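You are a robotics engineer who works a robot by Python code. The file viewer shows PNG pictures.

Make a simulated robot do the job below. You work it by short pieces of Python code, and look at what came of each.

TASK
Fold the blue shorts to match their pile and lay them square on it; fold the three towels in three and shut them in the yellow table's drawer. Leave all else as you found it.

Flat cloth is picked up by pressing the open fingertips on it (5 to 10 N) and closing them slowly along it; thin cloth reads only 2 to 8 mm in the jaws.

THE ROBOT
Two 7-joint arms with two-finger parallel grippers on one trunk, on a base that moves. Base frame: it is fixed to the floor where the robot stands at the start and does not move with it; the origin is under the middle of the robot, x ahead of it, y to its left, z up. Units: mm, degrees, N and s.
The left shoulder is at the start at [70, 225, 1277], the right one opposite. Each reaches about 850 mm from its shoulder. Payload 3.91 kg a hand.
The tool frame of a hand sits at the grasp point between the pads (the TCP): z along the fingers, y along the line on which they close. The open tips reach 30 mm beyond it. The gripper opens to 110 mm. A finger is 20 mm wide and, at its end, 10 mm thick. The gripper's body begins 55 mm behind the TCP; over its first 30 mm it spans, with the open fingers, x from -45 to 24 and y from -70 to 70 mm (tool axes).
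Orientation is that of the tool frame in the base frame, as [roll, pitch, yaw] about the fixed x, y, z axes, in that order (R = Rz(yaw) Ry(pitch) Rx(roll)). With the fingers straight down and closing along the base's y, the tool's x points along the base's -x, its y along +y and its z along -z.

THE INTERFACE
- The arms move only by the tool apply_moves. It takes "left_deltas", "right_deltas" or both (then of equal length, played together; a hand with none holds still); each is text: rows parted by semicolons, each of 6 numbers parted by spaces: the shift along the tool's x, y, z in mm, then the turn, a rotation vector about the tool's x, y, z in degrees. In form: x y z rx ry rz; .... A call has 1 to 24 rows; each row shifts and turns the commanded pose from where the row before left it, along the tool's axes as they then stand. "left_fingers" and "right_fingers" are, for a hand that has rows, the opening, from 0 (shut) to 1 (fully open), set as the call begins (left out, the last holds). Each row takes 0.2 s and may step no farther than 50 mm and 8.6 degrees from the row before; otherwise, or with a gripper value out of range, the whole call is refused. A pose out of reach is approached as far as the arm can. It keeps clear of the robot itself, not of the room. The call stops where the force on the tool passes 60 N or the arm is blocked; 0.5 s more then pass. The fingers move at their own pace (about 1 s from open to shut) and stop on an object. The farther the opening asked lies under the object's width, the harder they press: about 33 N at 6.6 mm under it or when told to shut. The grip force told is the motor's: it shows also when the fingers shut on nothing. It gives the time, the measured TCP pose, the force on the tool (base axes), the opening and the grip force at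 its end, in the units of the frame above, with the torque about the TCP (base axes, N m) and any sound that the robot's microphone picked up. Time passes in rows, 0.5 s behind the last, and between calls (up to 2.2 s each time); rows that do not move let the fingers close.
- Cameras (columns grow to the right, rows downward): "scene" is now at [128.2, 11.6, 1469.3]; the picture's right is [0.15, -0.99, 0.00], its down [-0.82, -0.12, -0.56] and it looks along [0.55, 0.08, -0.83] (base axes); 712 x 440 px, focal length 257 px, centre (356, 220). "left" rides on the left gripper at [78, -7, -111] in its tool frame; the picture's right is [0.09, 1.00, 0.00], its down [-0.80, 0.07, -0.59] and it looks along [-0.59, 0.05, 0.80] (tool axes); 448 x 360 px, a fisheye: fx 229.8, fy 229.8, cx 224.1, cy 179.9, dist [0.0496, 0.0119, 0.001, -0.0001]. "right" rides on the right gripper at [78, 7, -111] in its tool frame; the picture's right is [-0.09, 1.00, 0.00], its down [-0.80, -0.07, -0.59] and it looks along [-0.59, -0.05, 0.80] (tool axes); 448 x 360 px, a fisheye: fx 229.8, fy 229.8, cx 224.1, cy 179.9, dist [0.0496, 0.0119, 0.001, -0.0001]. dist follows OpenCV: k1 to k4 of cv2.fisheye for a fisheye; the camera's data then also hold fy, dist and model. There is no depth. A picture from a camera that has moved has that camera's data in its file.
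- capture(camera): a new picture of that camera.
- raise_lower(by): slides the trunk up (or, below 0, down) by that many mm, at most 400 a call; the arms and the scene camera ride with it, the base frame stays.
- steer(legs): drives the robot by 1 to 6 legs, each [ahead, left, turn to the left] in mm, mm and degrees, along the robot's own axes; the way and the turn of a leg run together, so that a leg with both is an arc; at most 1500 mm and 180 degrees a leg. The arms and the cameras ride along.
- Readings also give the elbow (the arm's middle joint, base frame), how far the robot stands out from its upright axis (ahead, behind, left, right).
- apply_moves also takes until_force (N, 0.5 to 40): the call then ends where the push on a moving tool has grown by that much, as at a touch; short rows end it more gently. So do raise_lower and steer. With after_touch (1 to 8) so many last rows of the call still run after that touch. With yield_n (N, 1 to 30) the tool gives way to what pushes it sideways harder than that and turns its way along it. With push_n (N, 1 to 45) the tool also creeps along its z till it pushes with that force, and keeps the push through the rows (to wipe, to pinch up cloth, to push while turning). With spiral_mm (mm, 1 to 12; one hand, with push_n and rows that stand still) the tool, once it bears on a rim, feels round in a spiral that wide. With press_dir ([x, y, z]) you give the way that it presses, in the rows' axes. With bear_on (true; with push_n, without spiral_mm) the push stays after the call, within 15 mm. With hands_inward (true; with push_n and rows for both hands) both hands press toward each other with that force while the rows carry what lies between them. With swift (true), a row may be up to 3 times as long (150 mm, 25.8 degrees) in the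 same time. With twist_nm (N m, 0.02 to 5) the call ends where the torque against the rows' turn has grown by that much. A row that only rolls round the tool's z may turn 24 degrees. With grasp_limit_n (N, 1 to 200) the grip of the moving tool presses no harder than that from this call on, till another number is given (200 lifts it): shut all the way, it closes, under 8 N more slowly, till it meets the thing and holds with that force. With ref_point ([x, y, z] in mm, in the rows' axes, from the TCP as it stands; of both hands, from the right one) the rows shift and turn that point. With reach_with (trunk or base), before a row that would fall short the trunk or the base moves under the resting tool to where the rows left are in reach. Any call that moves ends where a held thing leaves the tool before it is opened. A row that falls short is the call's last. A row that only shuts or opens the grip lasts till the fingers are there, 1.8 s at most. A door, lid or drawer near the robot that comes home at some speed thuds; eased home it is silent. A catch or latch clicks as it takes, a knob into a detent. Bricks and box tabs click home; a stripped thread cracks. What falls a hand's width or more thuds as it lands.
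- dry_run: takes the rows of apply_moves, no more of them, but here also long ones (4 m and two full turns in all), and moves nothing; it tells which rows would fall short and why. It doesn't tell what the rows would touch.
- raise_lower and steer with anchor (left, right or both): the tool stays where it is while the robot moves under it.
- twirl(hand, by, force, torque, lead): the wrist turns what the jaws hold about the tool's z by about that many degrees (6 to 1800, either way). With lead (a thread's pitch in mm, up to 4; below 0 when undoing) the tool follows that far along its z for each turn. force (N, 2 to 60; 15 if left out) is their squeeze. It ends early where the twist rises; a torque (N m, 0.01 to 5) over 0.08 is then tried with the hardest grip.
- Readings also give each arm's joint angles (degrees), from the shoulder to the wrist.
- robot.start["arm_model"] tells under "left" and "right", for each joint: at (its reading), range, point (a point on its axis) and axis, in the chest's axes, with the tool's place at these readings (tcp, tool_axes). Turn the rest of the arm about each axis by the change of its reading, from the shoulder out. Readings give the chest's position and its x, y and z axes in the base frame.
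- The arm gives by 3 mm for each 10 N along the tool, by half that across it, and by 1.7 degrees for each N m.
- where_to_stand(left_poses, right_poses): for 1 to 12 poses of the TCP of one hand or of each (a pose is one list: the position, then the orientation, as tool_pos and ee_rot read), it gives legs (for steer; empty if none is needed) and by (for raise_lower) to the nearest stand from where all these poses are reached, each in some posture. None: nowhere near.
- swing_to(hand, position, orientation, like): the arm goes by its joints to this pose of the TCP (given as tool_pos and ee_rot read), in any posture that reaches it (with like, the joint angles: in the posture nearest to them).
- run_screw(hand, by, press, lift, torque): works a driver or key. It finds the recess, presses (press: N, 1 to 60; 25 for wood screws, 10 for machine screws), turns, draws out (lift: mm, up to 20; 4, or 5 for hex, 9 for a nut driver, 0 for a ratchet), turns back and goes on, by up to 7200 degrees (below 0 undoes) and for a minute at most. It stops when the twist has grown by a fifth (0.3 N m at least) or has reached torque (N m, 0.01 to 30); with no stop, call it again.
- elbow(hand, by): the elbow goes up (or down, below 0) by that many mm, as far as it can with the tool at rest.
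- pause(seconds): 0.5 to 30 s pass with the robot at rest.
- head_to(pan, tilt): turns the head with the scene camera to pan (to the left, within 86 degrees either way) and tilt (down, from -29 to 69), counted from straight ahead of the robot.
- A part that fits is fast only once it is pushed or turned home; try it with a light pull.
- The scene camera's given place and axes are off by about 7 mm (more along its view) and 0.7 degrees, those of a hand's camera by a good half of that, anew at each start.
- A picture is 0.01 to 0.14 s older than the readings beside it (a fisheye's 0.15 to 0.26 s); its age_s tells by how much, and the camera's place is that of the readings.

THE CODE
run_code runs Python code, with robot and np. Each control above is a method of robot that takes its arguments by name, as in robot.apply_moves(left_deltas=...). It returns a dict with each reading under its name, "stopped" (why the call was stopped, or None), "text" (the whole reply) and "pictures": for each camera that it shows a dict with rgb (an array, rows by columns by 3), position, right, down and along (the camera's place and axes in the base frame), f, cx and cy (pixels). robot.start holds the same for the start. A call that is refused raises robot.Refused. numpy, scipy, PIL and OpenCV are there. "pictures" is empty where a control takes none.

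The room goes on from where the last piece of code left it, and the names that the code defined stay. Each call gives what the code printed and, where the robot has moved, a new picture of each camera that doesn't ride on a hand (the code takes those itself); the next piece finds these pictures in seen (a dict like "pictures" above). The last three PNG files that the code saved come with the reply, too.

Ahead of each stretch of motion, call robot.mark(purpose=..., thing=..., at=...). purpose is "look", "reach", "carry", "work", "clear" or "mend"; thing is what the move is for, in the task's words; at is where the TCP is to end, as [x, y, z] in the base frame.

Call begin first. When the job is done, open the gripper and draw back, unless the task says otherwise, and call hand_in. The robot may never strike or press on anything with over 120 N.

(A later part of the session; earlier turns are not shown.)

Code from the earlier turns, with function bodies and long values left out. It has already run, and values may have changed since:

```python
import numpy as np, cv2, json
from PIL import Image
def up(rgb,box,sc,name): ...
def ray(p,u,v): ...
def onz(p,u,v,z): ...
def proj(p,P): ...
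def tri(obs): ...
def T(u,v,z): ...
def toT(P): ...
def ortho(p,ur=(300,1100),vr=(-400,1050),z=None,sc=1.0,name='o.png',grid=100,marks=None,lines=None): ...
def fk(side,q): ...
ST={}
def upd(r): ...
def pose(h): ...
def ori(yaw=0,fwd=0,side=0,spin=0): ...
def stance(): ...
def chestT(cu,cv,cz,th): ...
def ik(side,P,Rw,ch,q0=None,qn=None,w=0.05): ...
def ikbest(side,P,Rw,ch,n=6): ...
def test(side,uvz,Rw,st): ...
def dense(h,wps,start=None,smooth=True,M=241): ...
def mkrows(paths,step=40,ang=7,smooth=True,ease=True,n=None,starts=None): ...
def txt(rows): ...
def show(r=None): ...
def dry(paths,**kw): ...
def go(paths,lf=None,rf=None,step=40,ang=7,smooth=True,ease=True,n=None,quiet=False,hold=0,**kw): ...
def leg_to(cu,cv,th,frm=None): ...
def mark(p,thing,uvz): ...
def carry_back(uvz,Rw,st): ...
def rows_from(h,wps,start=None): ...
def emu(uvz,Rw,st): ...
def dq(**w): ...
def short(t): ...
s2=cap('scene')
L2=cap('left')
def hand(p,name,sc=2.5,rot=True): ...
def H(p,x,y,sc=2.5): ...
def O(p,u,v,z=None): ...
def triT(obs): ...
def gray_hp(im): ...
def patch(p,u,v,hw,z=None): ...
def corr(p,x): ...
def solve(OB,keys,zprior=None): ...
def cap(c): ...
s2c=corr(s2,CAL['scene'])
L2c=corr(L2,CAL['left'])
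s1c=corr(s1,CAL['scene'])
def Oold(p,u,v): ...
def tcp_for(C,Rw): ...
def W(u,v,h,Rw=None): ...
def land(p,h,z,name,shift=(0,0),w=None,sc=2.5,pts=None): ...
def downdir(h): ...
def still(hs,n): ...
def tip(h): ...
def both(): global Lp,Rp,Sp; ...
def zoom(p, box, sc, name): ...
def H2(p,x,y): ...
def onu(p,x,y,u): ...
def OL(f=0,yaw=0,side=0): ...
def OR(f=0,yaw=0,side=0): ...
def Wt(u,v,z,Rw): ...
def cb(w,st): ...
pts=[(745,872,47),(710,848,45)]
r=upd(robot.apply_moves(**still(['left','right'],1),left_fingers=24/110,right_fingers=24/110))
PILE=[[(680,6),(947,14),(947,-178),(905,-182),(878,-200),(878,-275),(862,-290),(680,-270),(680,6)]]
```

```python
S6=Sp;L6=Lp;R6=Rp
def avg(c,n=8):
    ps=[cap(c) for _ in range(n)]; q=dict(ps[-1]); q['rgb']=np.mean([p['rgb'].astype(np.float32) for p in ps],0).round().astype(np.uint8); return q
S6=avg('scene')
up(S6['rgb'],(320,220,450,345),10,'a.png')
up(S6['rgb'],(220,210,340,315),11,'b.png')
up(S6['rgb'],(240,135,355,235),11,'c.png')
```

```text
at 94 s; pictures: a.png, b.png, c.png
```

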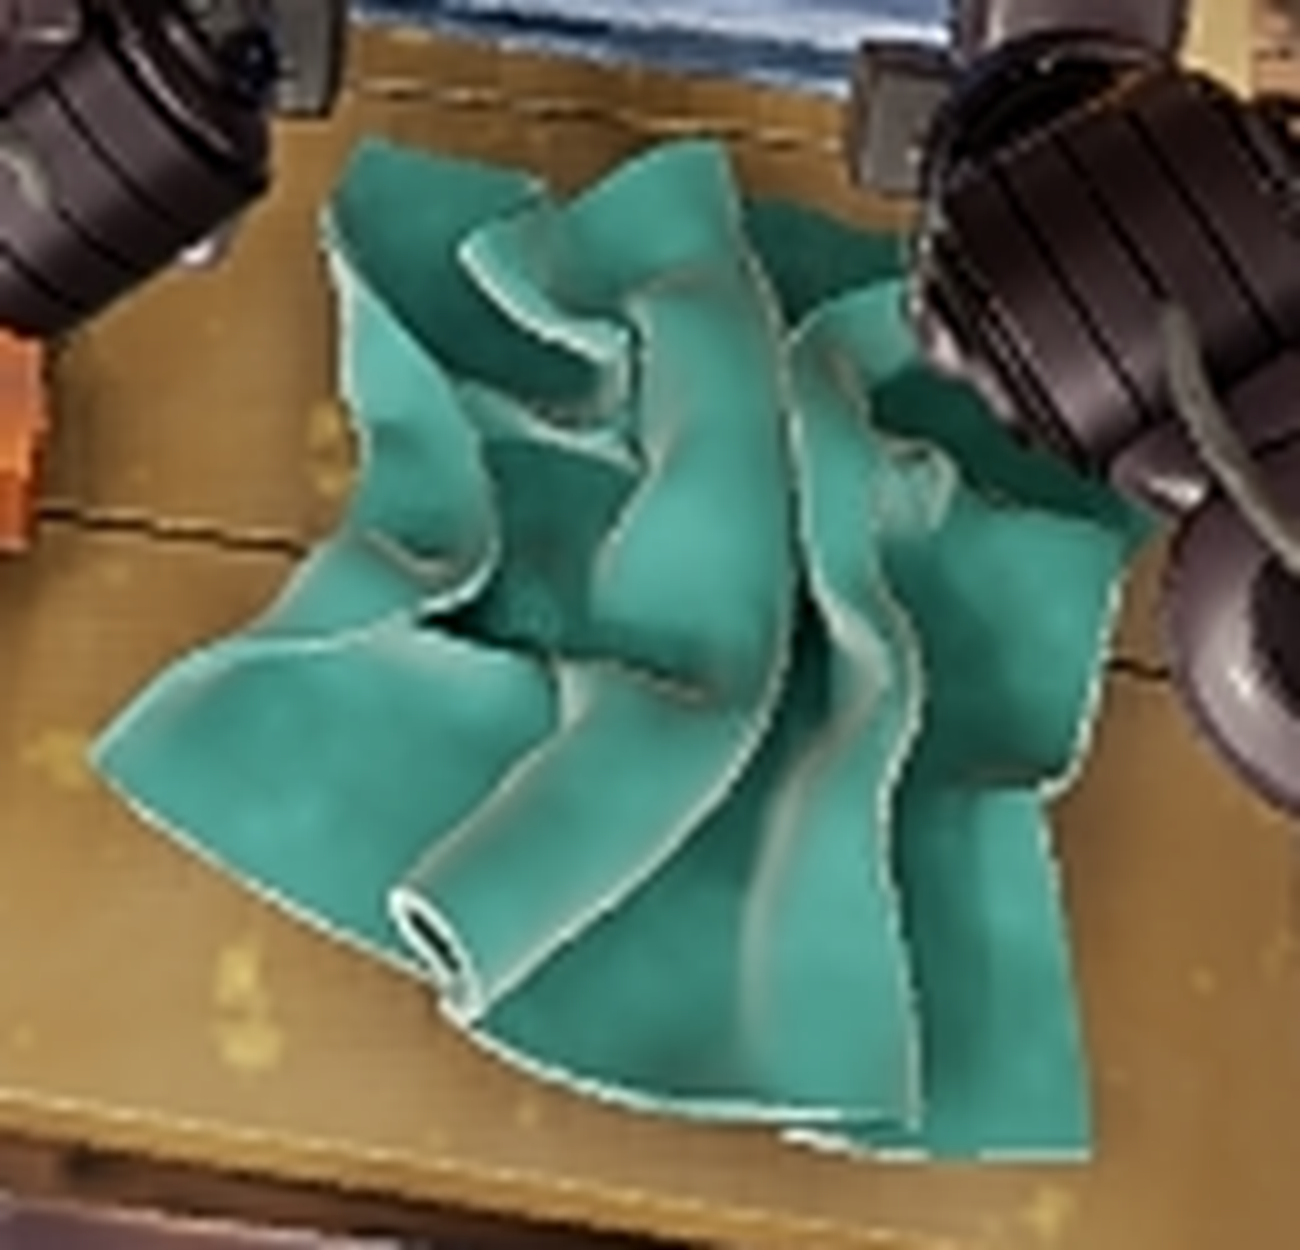

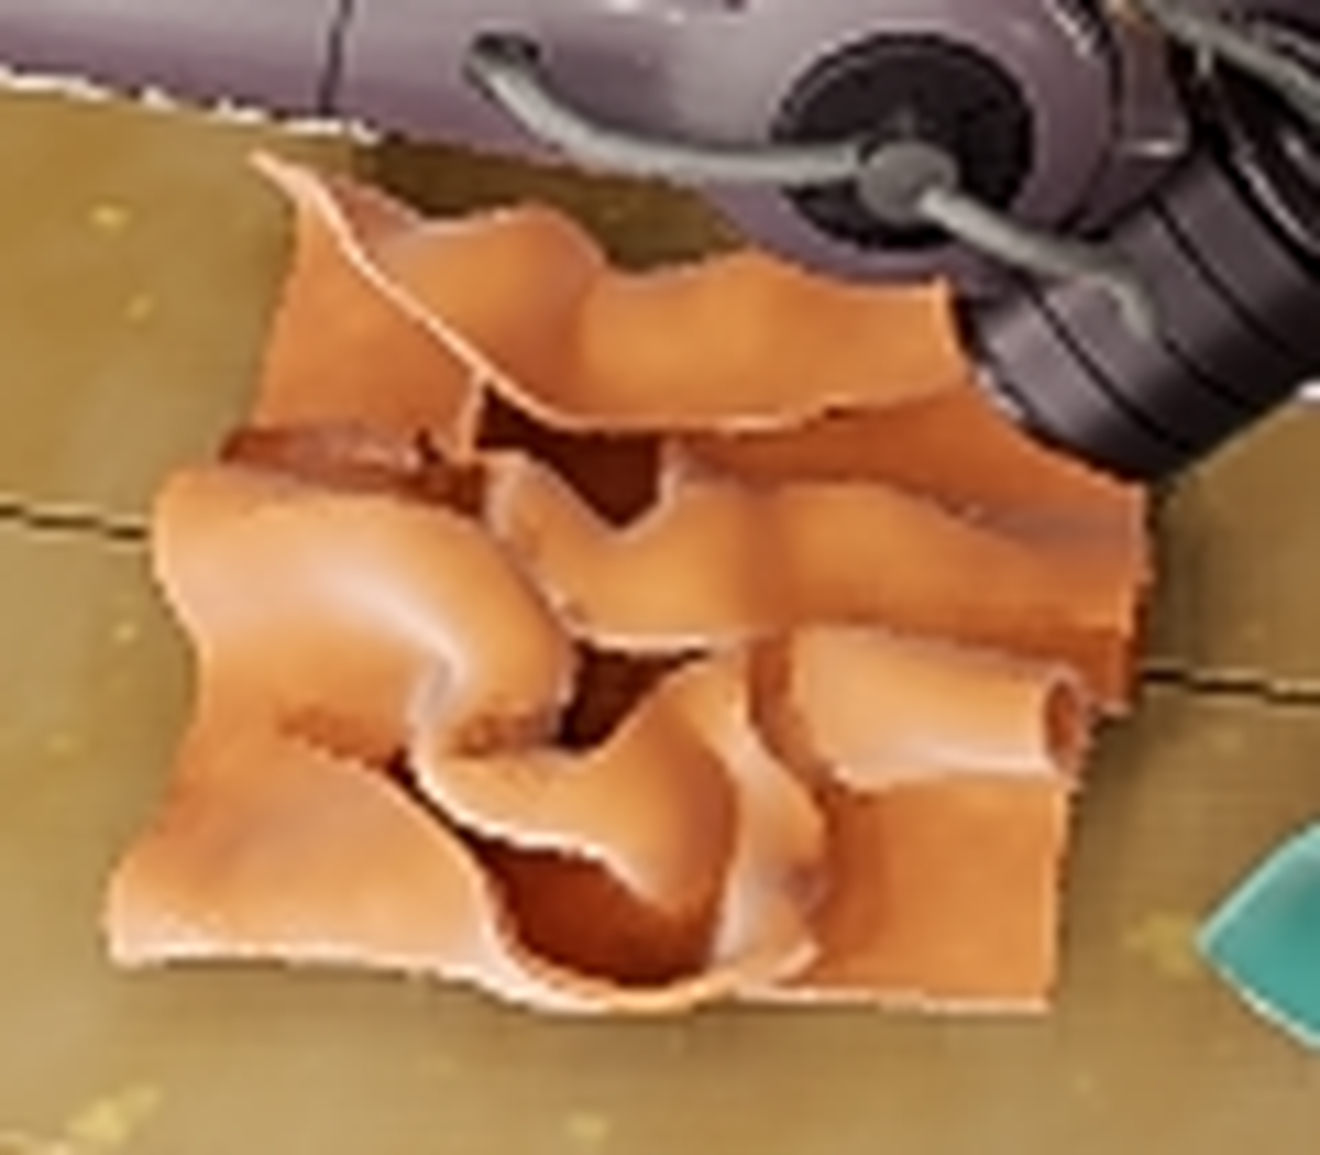

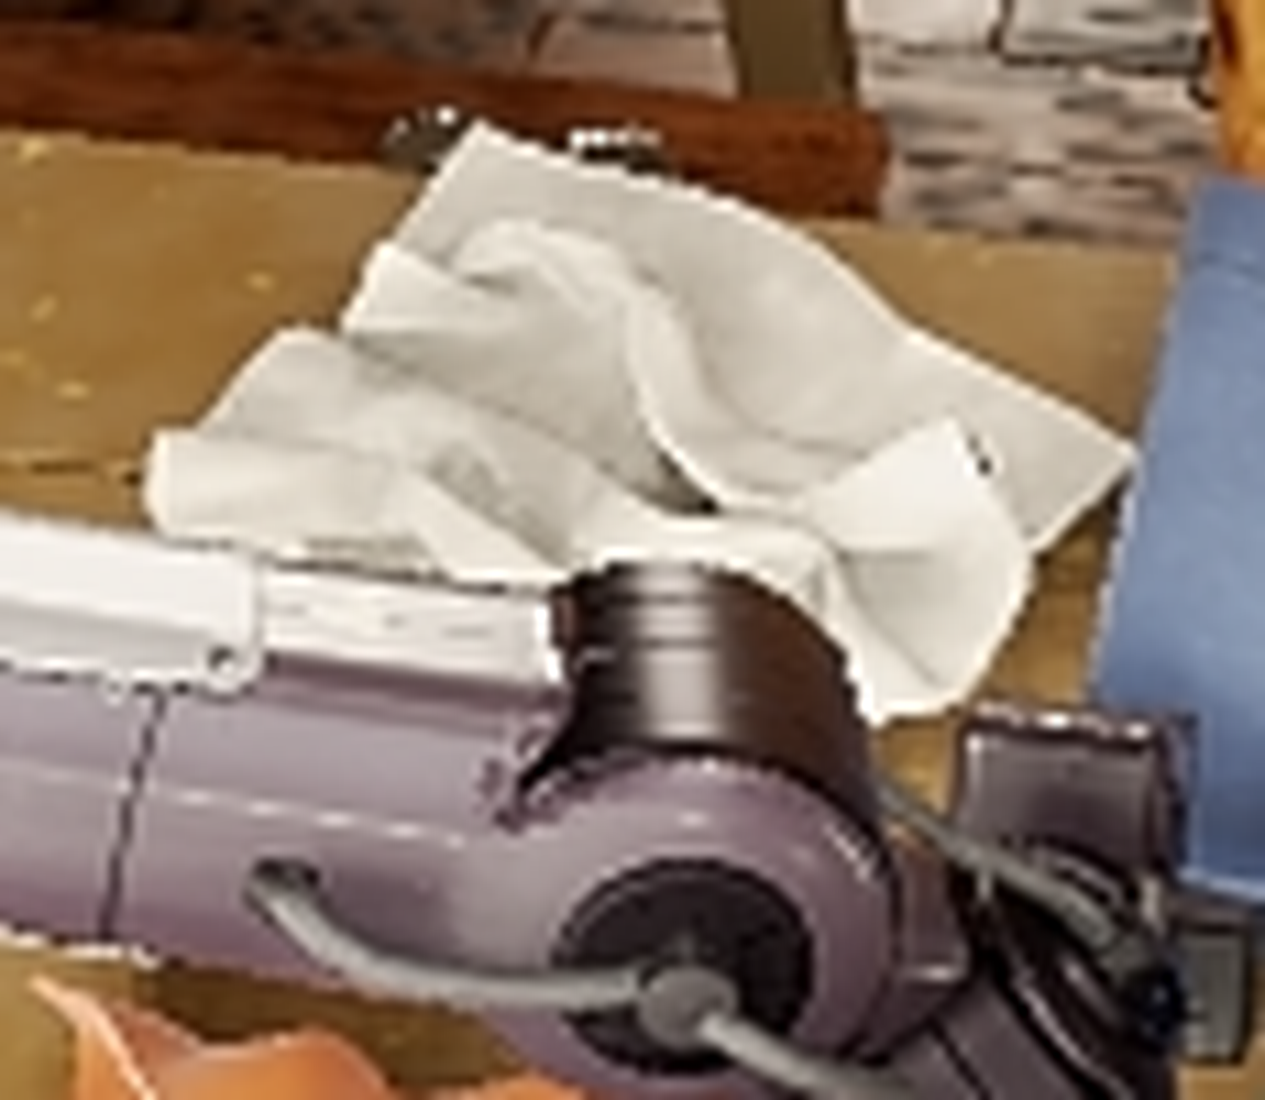

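```python
def Z(p,box,sc,x,y): return (p,box[0]+x/sc,box[1]+y/sc)
g=lambda x,y:Z(S6,(320,220),10,x,y)
o_=lambda x,y:Z(S6,(220,210),11,x,y)
print('green FL',triT([g(365,140),H2(L6,579,394),H(L2c,505,540),(s2c,*Oold(s2,648,-57))]))
print('green NL',triT([g(88,760),H(L2c,624,745),(s2c,*Oold(s2,440,-16))]))
print('green NR',triT([g(1093,1160),H(L2c,960,625),(s2c,*Oold(s2,379,-280))]))
print('green FR',triT([g(1160,515),H2(R6,988-896,676),(s2c,*Oold(s2,575,-319))]))
print('orange NR',triT([o_(1048,1010),H(L2c,580,822),(s2c,*Oold(s2,424,20))]))
print('orange NL',triT([o_(115,965),(s1c,277.5,281.5)]))
ortho(S6,ur=(340,680),vr=(-350,320),z=812,sc=2.2,grid=50,name='o.png');
Image.fromarray(L2['rgb']).rotate(180).resize((1400,960),Image.BICUBIC,box=(190,180,400,324)).save('l.png')
```

```text
green FL (array([632.2, -60.8, 814.7]), [2.6, 1.8, 1.1, 3.3])
green NL (array([429.3, -19.1, 824.7]), [2.0, 2.6, 4.5])
green NR (array([ 374.7, -280.6,  810.6]), [0.8, 1.7, 2.2])
green FR (array([ 558.3, -314. ,  806. ]), [12.2, 7.1, 9.3])
orange NR (array([414.9,  15.3, 809.5]), [0.9, 0.5, 1.3])
orange NL (array([388.5, 220.9, 852.1]), [6.1, 6.1])
at 94 s; pictures: o.png, l.png
```

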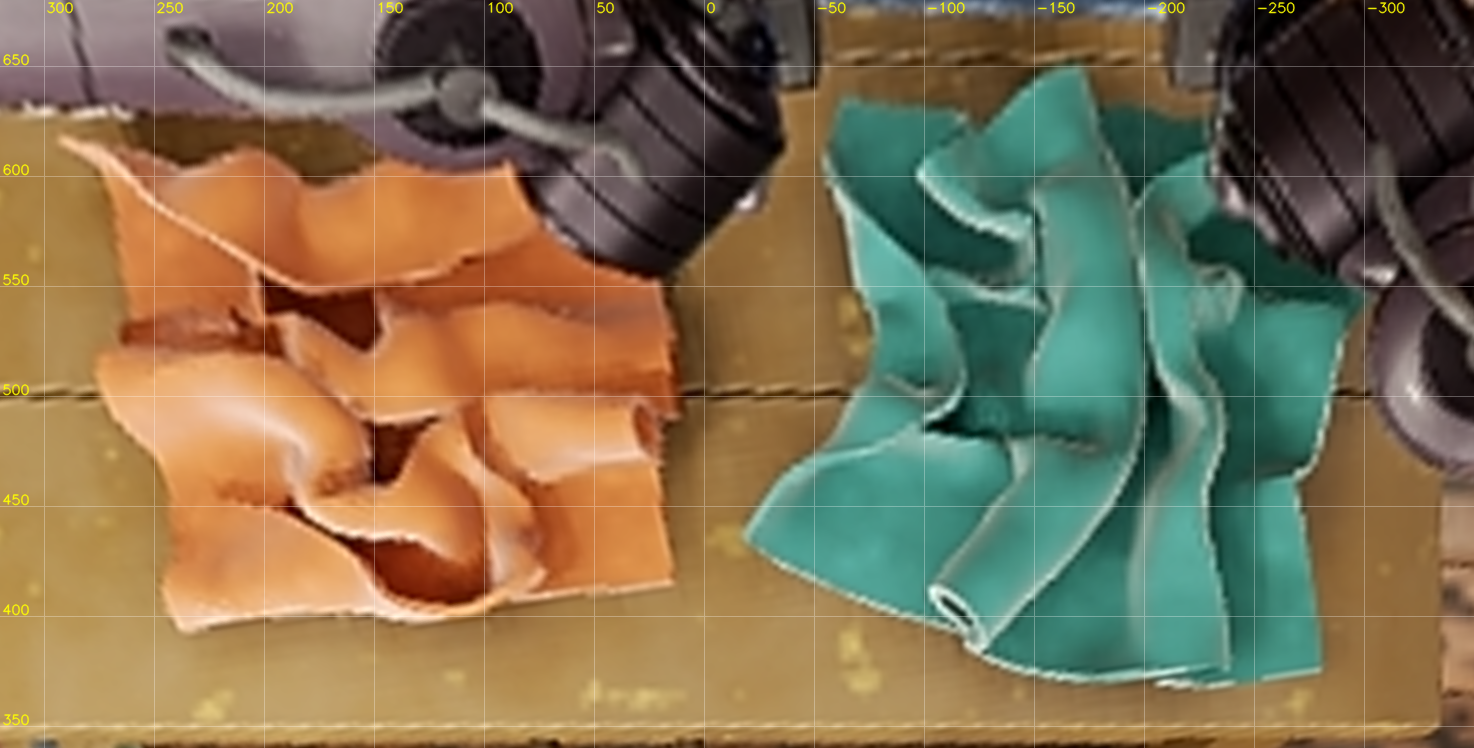

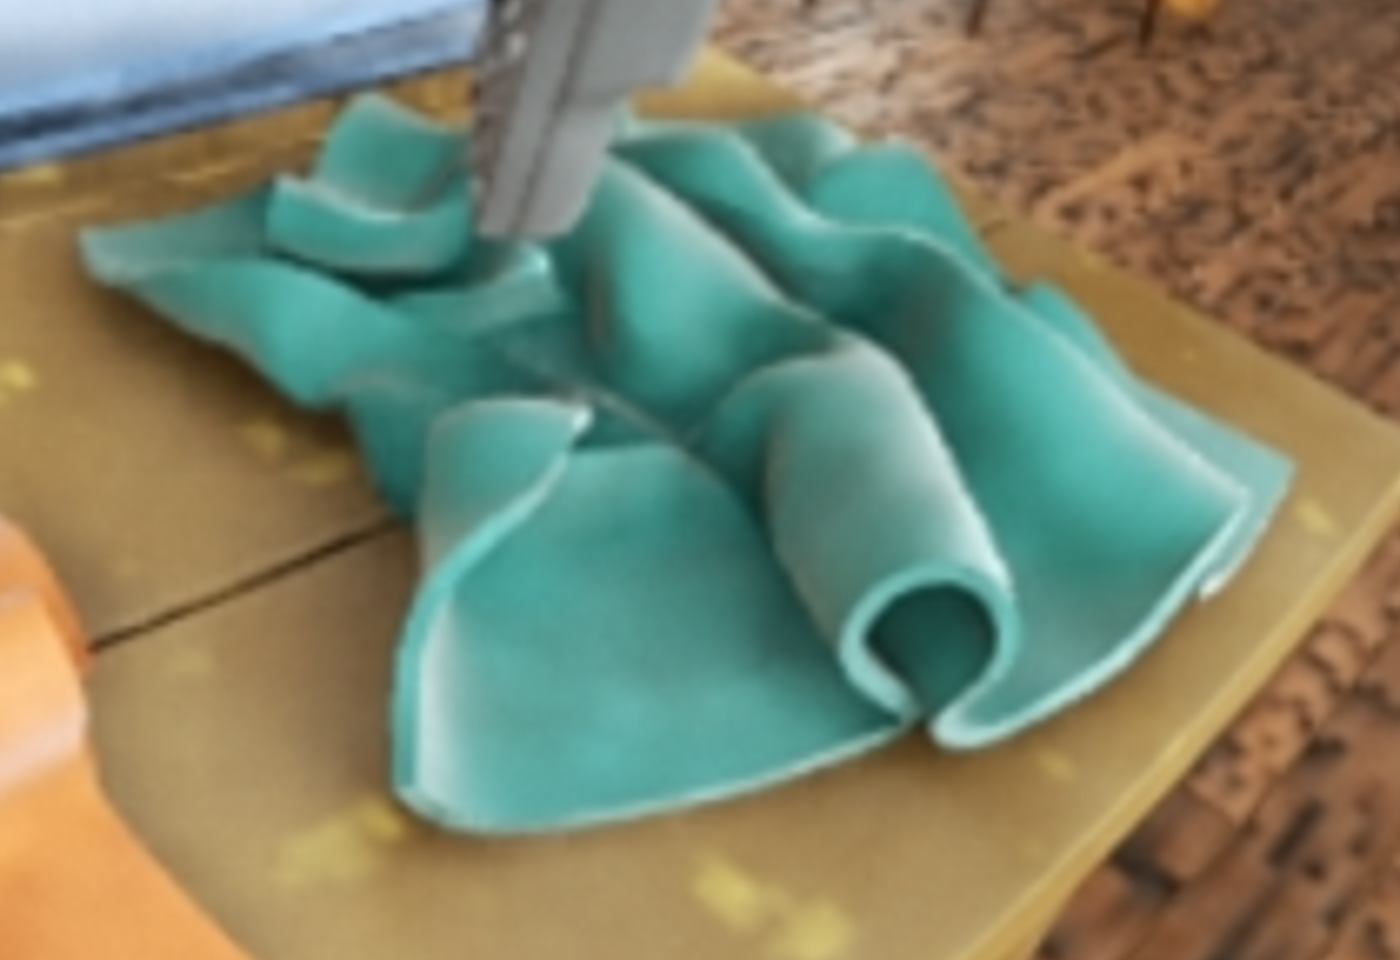

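```python
gL=(612,-68);gR=(443,-34)
RgL=OL(yaw=-90-8);RgR=OR(yaw=-90-22)
def trial(st):
    cu,cv,cz,th=st; hi=(cu,cv,1440,th); sl=(100,770,1440,0); sl2=(100,770,1300,0)
    l=tip('left');r_=tip('right')
    wl=[(T(*Wt(l[0],l[1],920,OL(30))[0]),OL(30)),emu(*Wt(*gL,900,RgL),st),emu(*Wt(*gL,806,RgL),st),emu(*Wt(640,-100,1050,OL(20,yaw=-90)),hi),emu(*Wt(760,900,1300,OL(55)),sl),emu(*Wt(930,900,1290,OL(65)),sl),emu(*Wt(680,900,1060,OL(55)),sl),emu(*Wt(455,900,830,OL(40)),sl2)]
    wr=[(T(*Wt(r_[0],r_[1],920,OR(30))[0]),OR(30)),emu(*Wt(*gR,900,RgR),st),emu(*Wt(*gR,806,RgR),st),emu(*Wt(400,-100,1050,OR(20,yaw=-90)),hi),emu(*Wt(760,640,1300,OR(55)),sl),emu(*Wt(930,640,1290,OR(65)),sl),emu(*Wt(680,640,1060,OR(55)),sl),emu(*Wt(455,640,830,OR(40)),sl2)]
    print(st,short(dq(left=wl,right=wr)['text']))
for st in [(110,300,1298,-45),(110,250,1298,-45),(110,300,1298,-55),(110,220,1298,-35),(110,330,1298,-50)]: trial(st)
```

```text
(110, 300, 1298, -45) every row is in reach
(110, 250, 1298, -45) every row is in reach
(110, 300, 1298, -55) every row is in reach
(110, 220, 1298, -35) every row is in reach
(110, 330, 1298, -50) every row is in reach
at 94 s; pictures: scene
```

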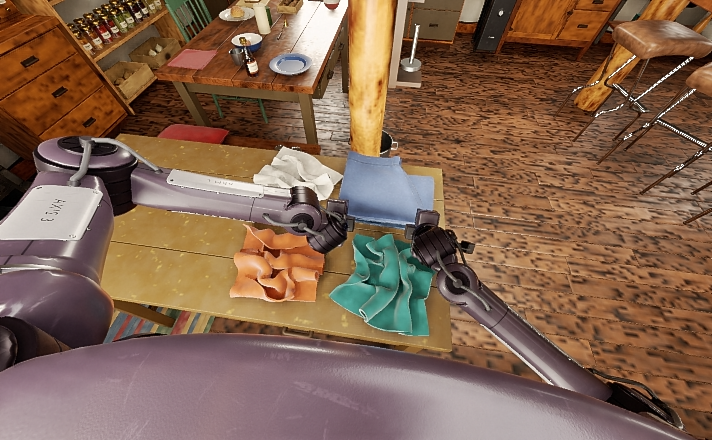

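```python
SG=(110,270,-48)
mark('reach','green towel',Wt(*gL,808,RgL)[0])
P_={'left':[cb(Wt(*gL,905,RgL),SG)],'right':[cb(Wt(*gR,905,RgR),SG)]}
d=dry(P_)
if 'every row' in d['text']:
    go(P_,lf=0.5,rf=0.5)
    r=upd(robot.steer(legs=[leg_to(*SG)]));show(r)
def both_land(z=(812,812),pts=None):
    both()
    land(Lp,'left',z[0],'/tmp/l.png',sc=2,pts=pts);land(Rp,'right',z[1],'/tmp/r.png',sc=2,pts=pts)
    im=Image.new('RGB',(1792,720));im.paste(Image.open('/tmp/l.png'),(0,0));im.paste(Image.open('/tmp/r.png'),(896,0));im.save('h.png')
both_land(pts=[(632,-61,815),(429,-19,825)])
```

```text
dry 12 every row is in reach
left [703.2  20.9 934.7] z [ 0. -0. -1.] y [ 0.64 -0.77  0.  ] F [1.6 0.1 0.8] w 55.0 g 0.1 q [90, 18, -112, 61, -70, 10, -5] el [ 472.  176. 1292.]
right [564.3 -81.  935. ] z [-0. -0. -1.] y [-0.44  0.9  -0.  ] F [ 0.  -0.6  0.7] w 55.2 g 0.0 q [84, 3, -101, 79, -78, -4, 140] el [ 479. -348. 1264.]
chest [ 117.4 -124.2 1299.2] th -0.1 t 100.1
left joints allow a turn about the tool's z of: [190.0, -180.0] | right joints allow a turn about the tool's z of: [30.0, -340.0]
left [608.2 -70.6 935.4] z [-0. -0. -1.] y [-0.14 -0.99  0.  ] F [ 0.3  0.2 -0.2] w 55.0 g 0.1 q [90, 18, -112, 62, -70, 10, -5] el [ 568.  204. 1292.]
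right [439.7 -36.2 934.8] z [-0. -0. -1.] y [ 0.37  0.93 -0.  ] F [-0.1  0.6  0. ] w 55.2 g 0.0 q [84, 3, -101, 79, -78, -4, 140] el [ 184. -153. 1264.]
chest [ 108.5  267.  1299.2] th -48.0 t 103.1
at 103 s; pictures: scene, l.png, r.png, h.png
```

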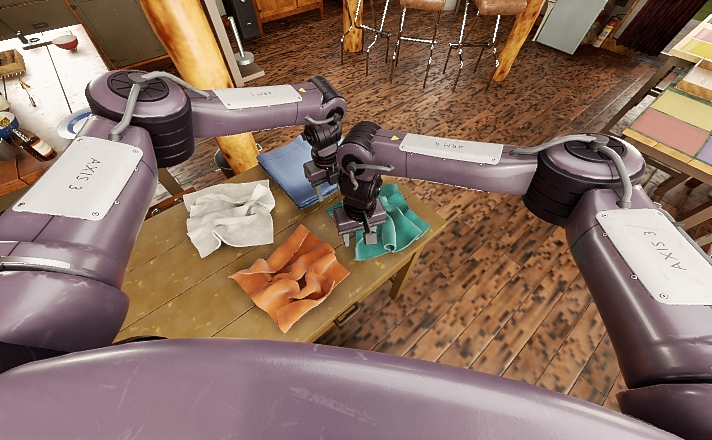

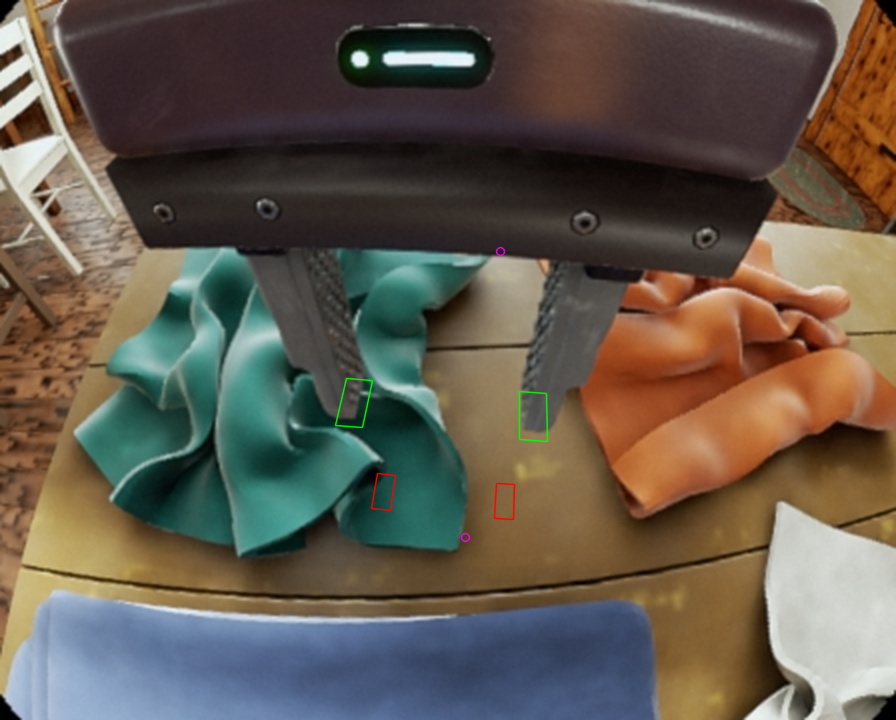

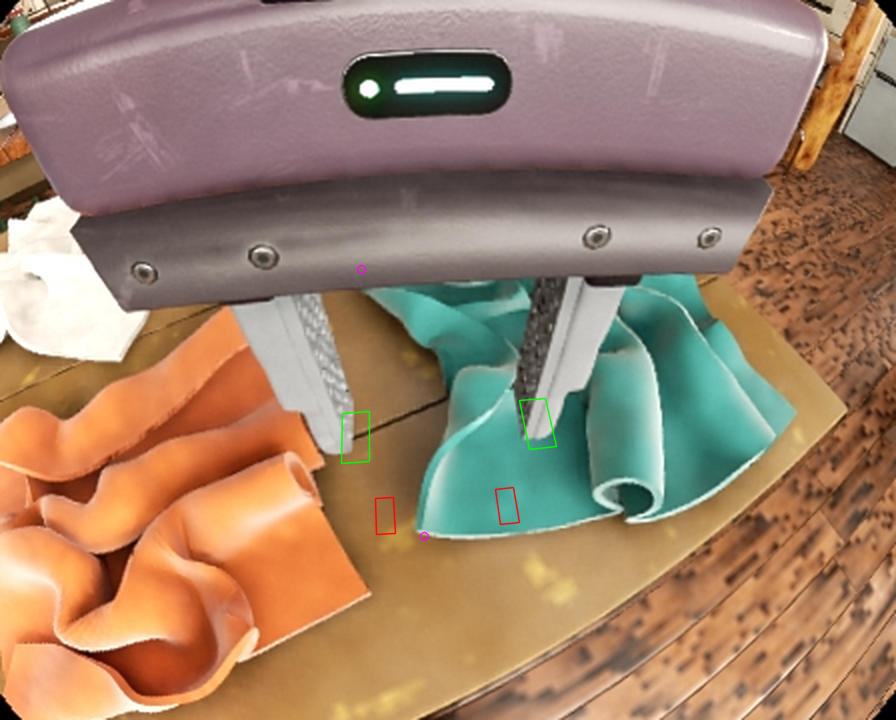

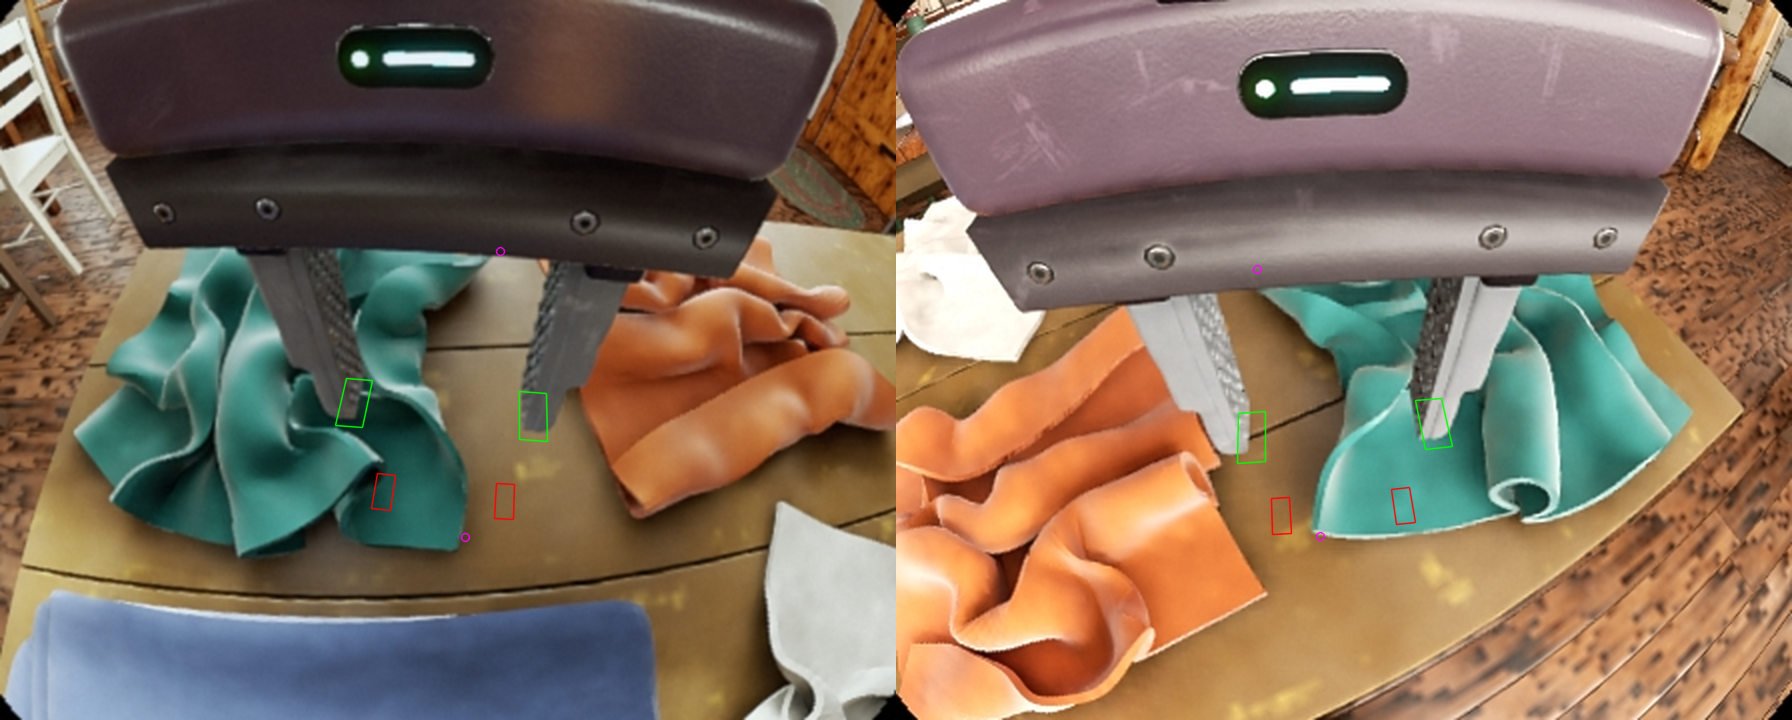

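```python
def landim(p,h,z,sc=2,pts=None):
    P,Rr=pose(h); w=ST[h+'_grip_width']
    im=np.array(Image.fromarray(p['rgb']).resize((int(448*sc),int(360*sc)),Image.LANCZOS))
    if z is not None:
      for sg in(-1,1):
        q=np.array([P+Rr.apply([x,sg*y,30]) for x,y in[(-10,w/2),(10,w/2),(10,w/2+10),(-10,w/2+10)]]); q[:,2]=z
        cv2.polylines(im,[(proj(p,q)*sc).astype(np.int32)],True,(255,0,0),1,cv2.LINE_AA)
    if pts is not None:
        for a in pts: cv2.circle(im,tuple((proj(p,T(*a))*sc).astype(int).tolist()),4,(255,0,255),1,cv2.LINE_AA)
    return Image.fromarray(im).rotate(180)
def both(z=None,pts=None):
    global Lp,Rp,Sp
    Lp=cap('left');Rp=cap('right');Sp=cap('scene')
    im=Image.new('RGB',(1792,720));im.paste(landim(Lp,'left',z,pts=pts),(0,0));im.paste(landim(Rp,'right',z,pts=pts),(896,0));im.save('h.png')
LG=Lp;RG=Rp;SG_=Sp
gL=(618,-65);gR=(443,-31)
RgL=OL(yaw=-90-3);RgR=OR(yaw=-90-20)
go({'left':[Wt(*gL,865,RgL),Wt(*gL,812,RgL)],'right':[Wt(*gR,865,RgR),Wt(*gR,812,RgR)]},lf=46/110,rf=46/110,step=25,quiet=True)
r=upd(robot.apply_moves(**still(['left','right'],4),push_n=5));show(r);print(tip('left'),tip('right'))
both()
```

```text
left [617.7 -65.3 834.4] z [-0. -0. -1.] y [-0.05 -1.    0.  ] F [2.1 0.1 2.6] w 46.0 g 0.1 q [78, 13, -115, 47, -62, 10, -6] el [ 546.  187. 1231.]
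right [442.6 -31.6 837.5] z [ 0.  0. -1.] y [0.34 0.94 0.01] F [-0.1  1.4  0.6] w 46.0 g 0.1 q [76, -2, -111, 68, -66, -5, 133] el [ 198. -128. 1222.]
chest [ 108.1  266.9 1298.9] th -48.0 t 105.9
left joints allow a turn about the tool's z of: [190.0, -340.0] | right joints allow a turn about the tool's z of: [60.0, -330.0]
[617.70451044 -65.38048277 804.40004569] [442.70176573 -31.41384288 807.50041123]
at 106 s; pictures: scene, h.png
```

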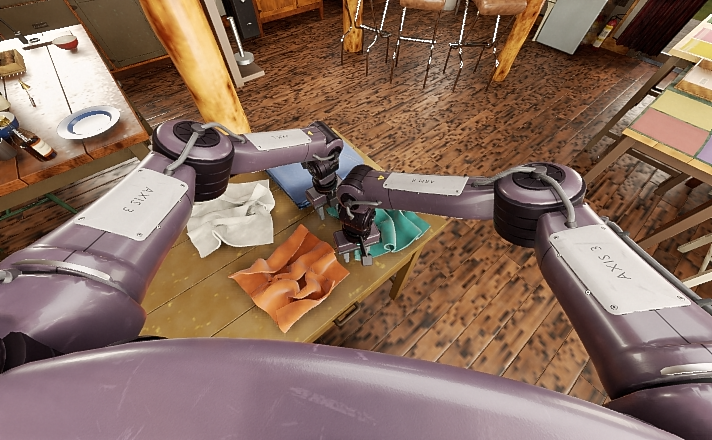

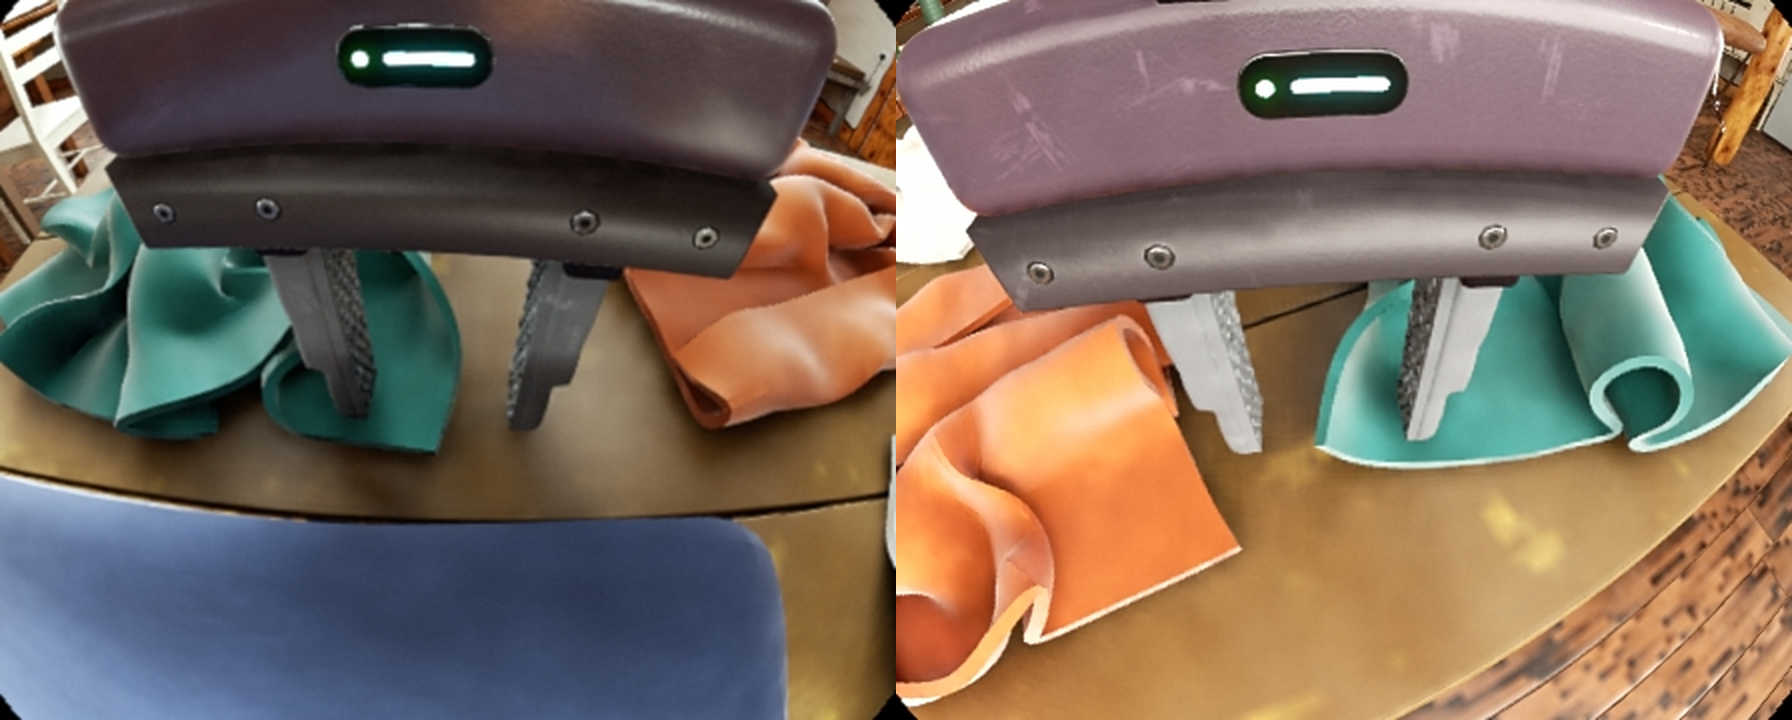

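```python
mark('work','green towel',Wt(*gL,805,RgL)[0])
r=upd(robot.apply_moves(left_deltas='0 0 0.5 0 0 0;0 0 0 0 0 0',right_deltas='0 0 2.5 0 0 0;0 0 0 0 0 0',left_fingers=0,right_fingers=0,grasp_limit_n=15));show(r);print(tip('left'),tip('right'))
both()
```

```text
left [618.1 -65.9 834.2] z [ 0. -0. -1.] y [-0.06 -1.    0.  ] F [ 0.4 -0.6  2.1] w 25.8 g 0.2 q [78, 13, -115, 47, -61, 9, -6] el [ 546.  187. 1231.]
right [443.1 -31.5 835. ] z [ 0.  0. -1.] y [0.34 0.94 0.  ] F [ 0.5 -0.5  0.7] w 22.3 g 0.1 q [76, -2, -111, 67, -66, -5, 133] el [ 198. -127. 1221.]
chest [ 108.   266.8 1298.9] th -48.0 t 107.4
left joints allow a turn about the tool's z of: [190.0, -340.0] | right joints allow a turn about the tool's z of: [60.0, -330.0]
[618.2348754  -66.00080845 804.20036554] [443.0576293  -31.51566462 805.        ]
at 108 s; pictures: scene, h.png
```

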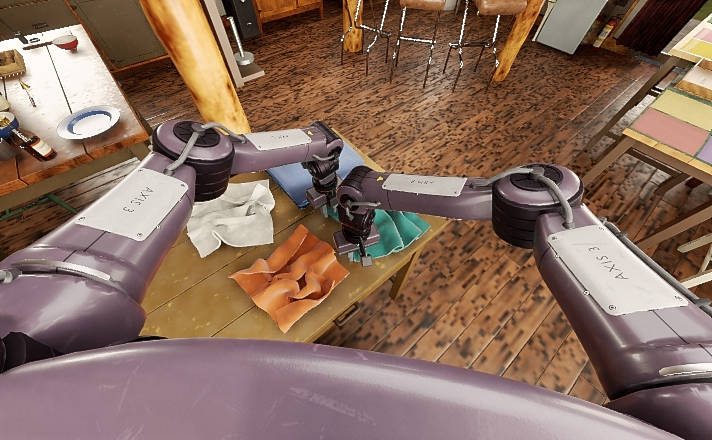

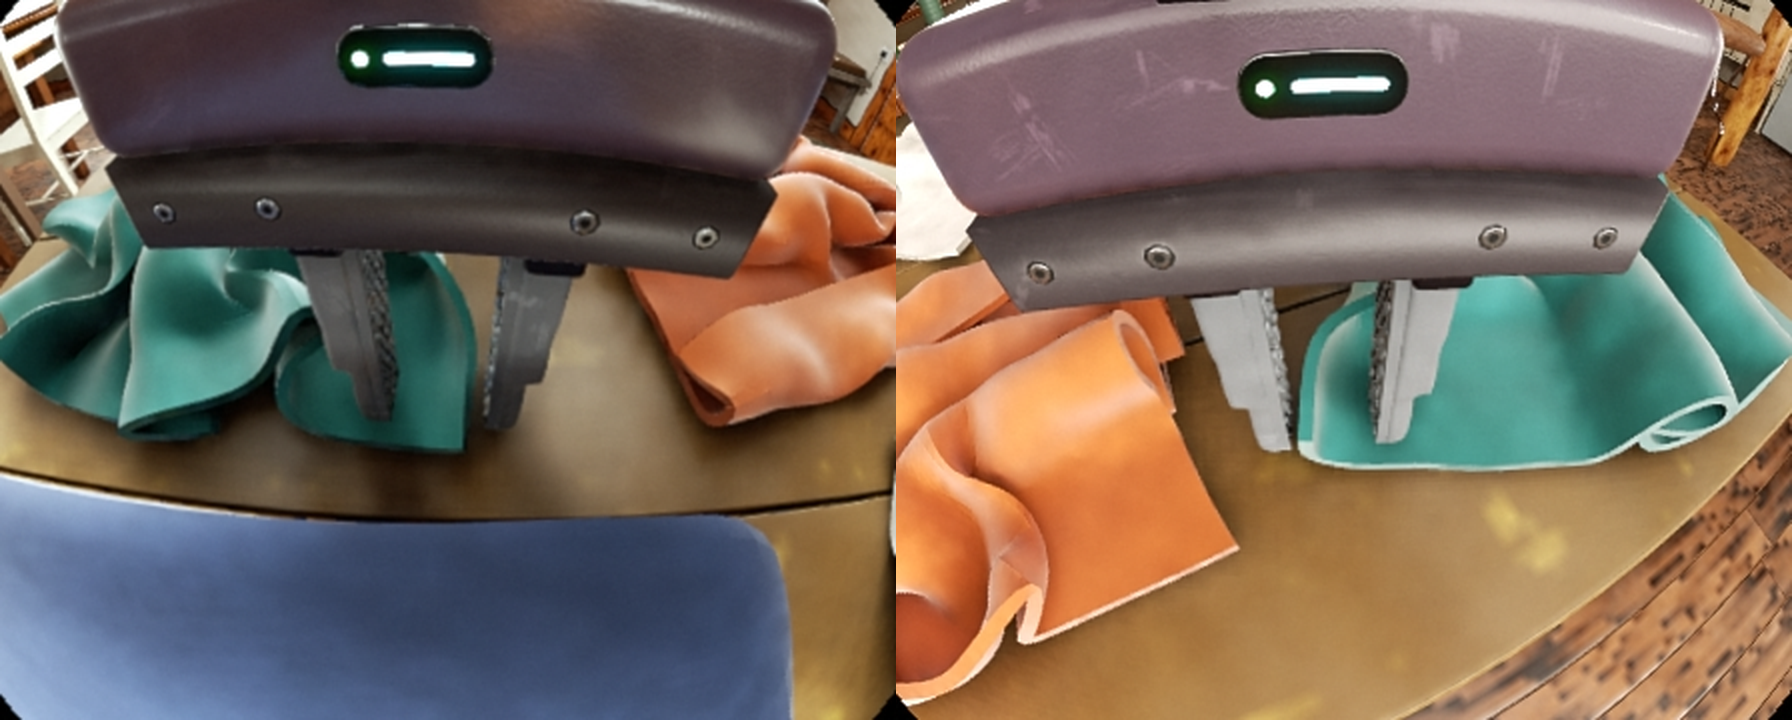

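```python
r=upd(robot.apply_moves(**still(['left','right'],1)));show(r)
both()
```

```text
left [618.3 -66.1 834.8] z [-0. -0. -1.] y [-0.05 -1.    0.  ] F [ 1.1 -0.2  4.9] w 4.6 g 14.3 q [78, 12, -115, 46, -62, 10, -6] el [ 545.  186. 1230.]
right [442.8 -31.5 836.1] z [ 0.  0. -1.] y [0.34 0.94 0.  ] F [-0.2 -0.8  3.8] w 3.2 g 17.4 q [76, -2, -111, 67, -66, -5, 133] el [ 198. -128. 1221.]
chest [ 107.5  267.3 1298.9] th -48.0 t 109.4
left joints allow a turn about the tool's z of: [190.0, -340.0] | right joints allow a turn about the tool's z of: [60.0, -330.0]
at 109 s; pictures: scene, h.png
```

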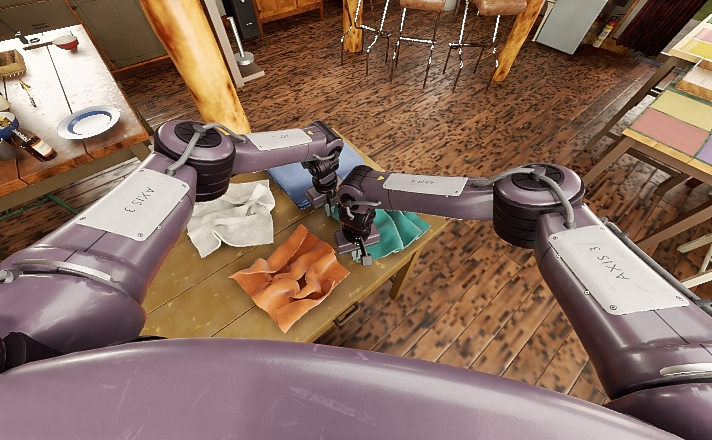

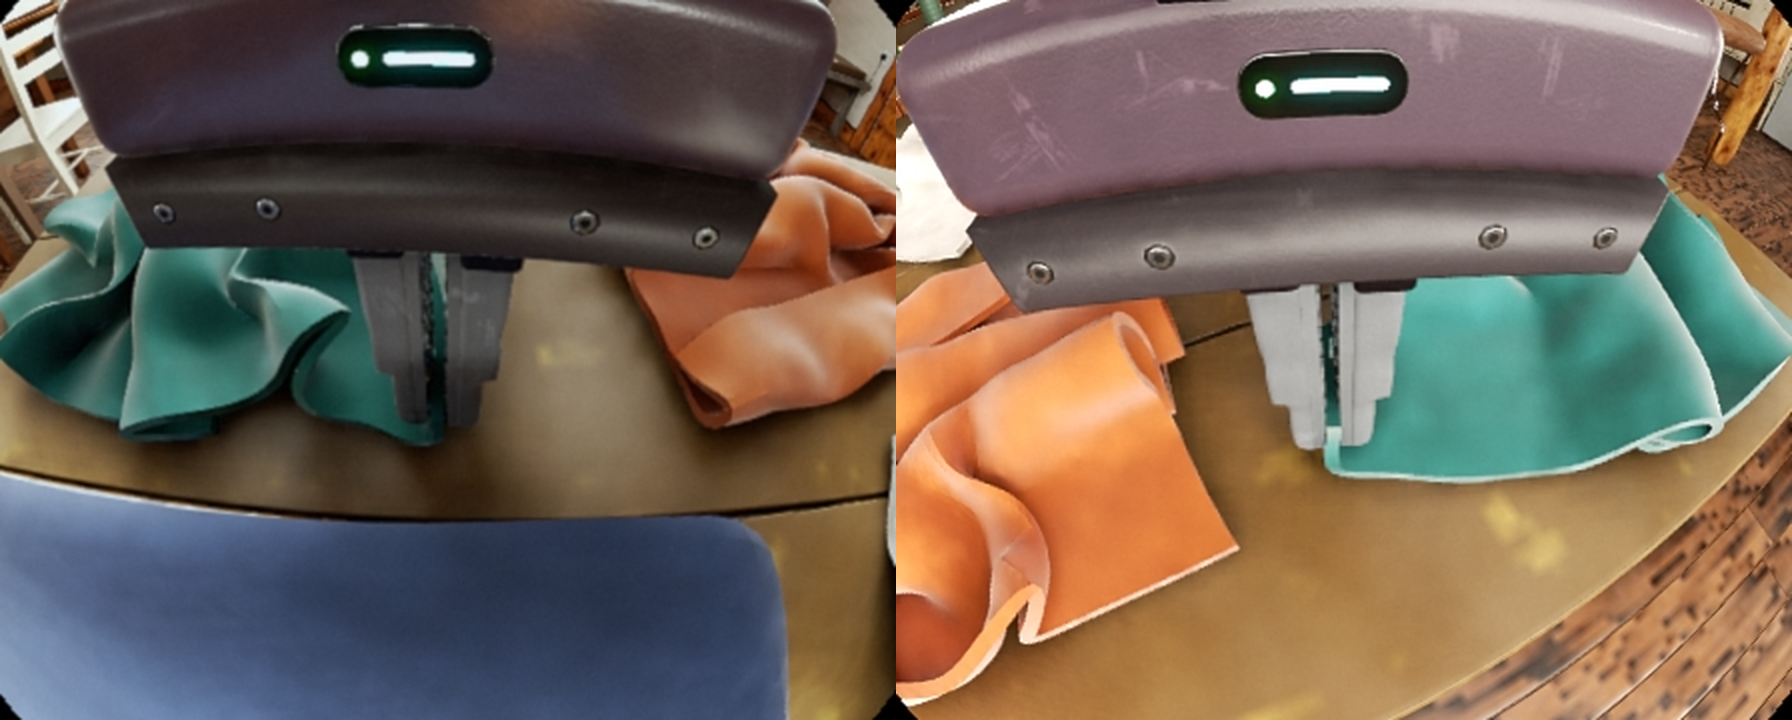

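```python
mark('carry','green towel',Wt(930,900,1290,OL(60))[0])
r=upd(robot.raise_lower(by=140));show(r)
def pair(u,v,z,half,yaw,f,side=0):
    a=np.radians(yaw); dl=np.array([-np.sin(a),np.cos(a)])*half
    return Wt(u+dl[0],v+dl[1],z,OL(f,yaw=yaw,side=side)),Wt(u-dl[0],v-dl[1],z,OR(f,yaw=yaw,side=-side))
def PP(*ps): return {'left':[p[0] for p in ps],'right':[p[1] for p in ps]}
P_=PP(pair(520,-90,1050,108,-88,15),pair(510,-150,1200,118,-66,38),pair(509,-179,1345,122,-48,58))
d=dry(P_,step=32)
if 'every row' in d['text']: go(P_,step=32)
both()
```

```text
left [618.4 -65.7 972.1] z [ 0.  0. -1.] y [-0.06 -1.   -0.  ] F [ 0.3 -0.3 -0.7] w 3.2 g 16.0 q [78, 12, -115, 46, -62, 10, -6] el [ 545.  185. 1370.]
right [442.7 -31.4 974.3] z [-0.  0. -1.] y [0.34 0.94 0.  ] F [-0.2 -0.1 -0.2] w 3.2 g 17.5 q [76, -2, -112, 68, -65, -5, 133] el [ 198. -127. 1361.]
chest [ 109.   265.9 1438.5] th -48.0 t 111.8
dry 15 every row is in reach
left [ 580.7  -77.8 1362.4] z [ 0.57 -0.63 -0.53] y [ 0.36 -0.39  0.85] F [ 0.8 -0.3 -1.2] w 3.0 g 15.3 q [109, 41, -93, 117, -76, -39, 72] el [ 605.  323. 1516.]
right [ 399.7 -240.2 1362.5] z [ 0.57 -0.63 -0.53] y [-0.35  0.39 -0.85] F [-1.3 -1.  -3. ] w 3.2 g 17.8 q [134, 34, -121, 119, -60, -29, 80] el [  -2. -179. 1609.]
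chest [ 106.9  266.4 1439. ] th -48.0 t 115.9
left joints allow a turn about the tool's z of: [260.0, -100.0] | right joints allow a turn about the tool's z of: [100.0, -260.0]
at 116 s; pictures: scene, h.png
```

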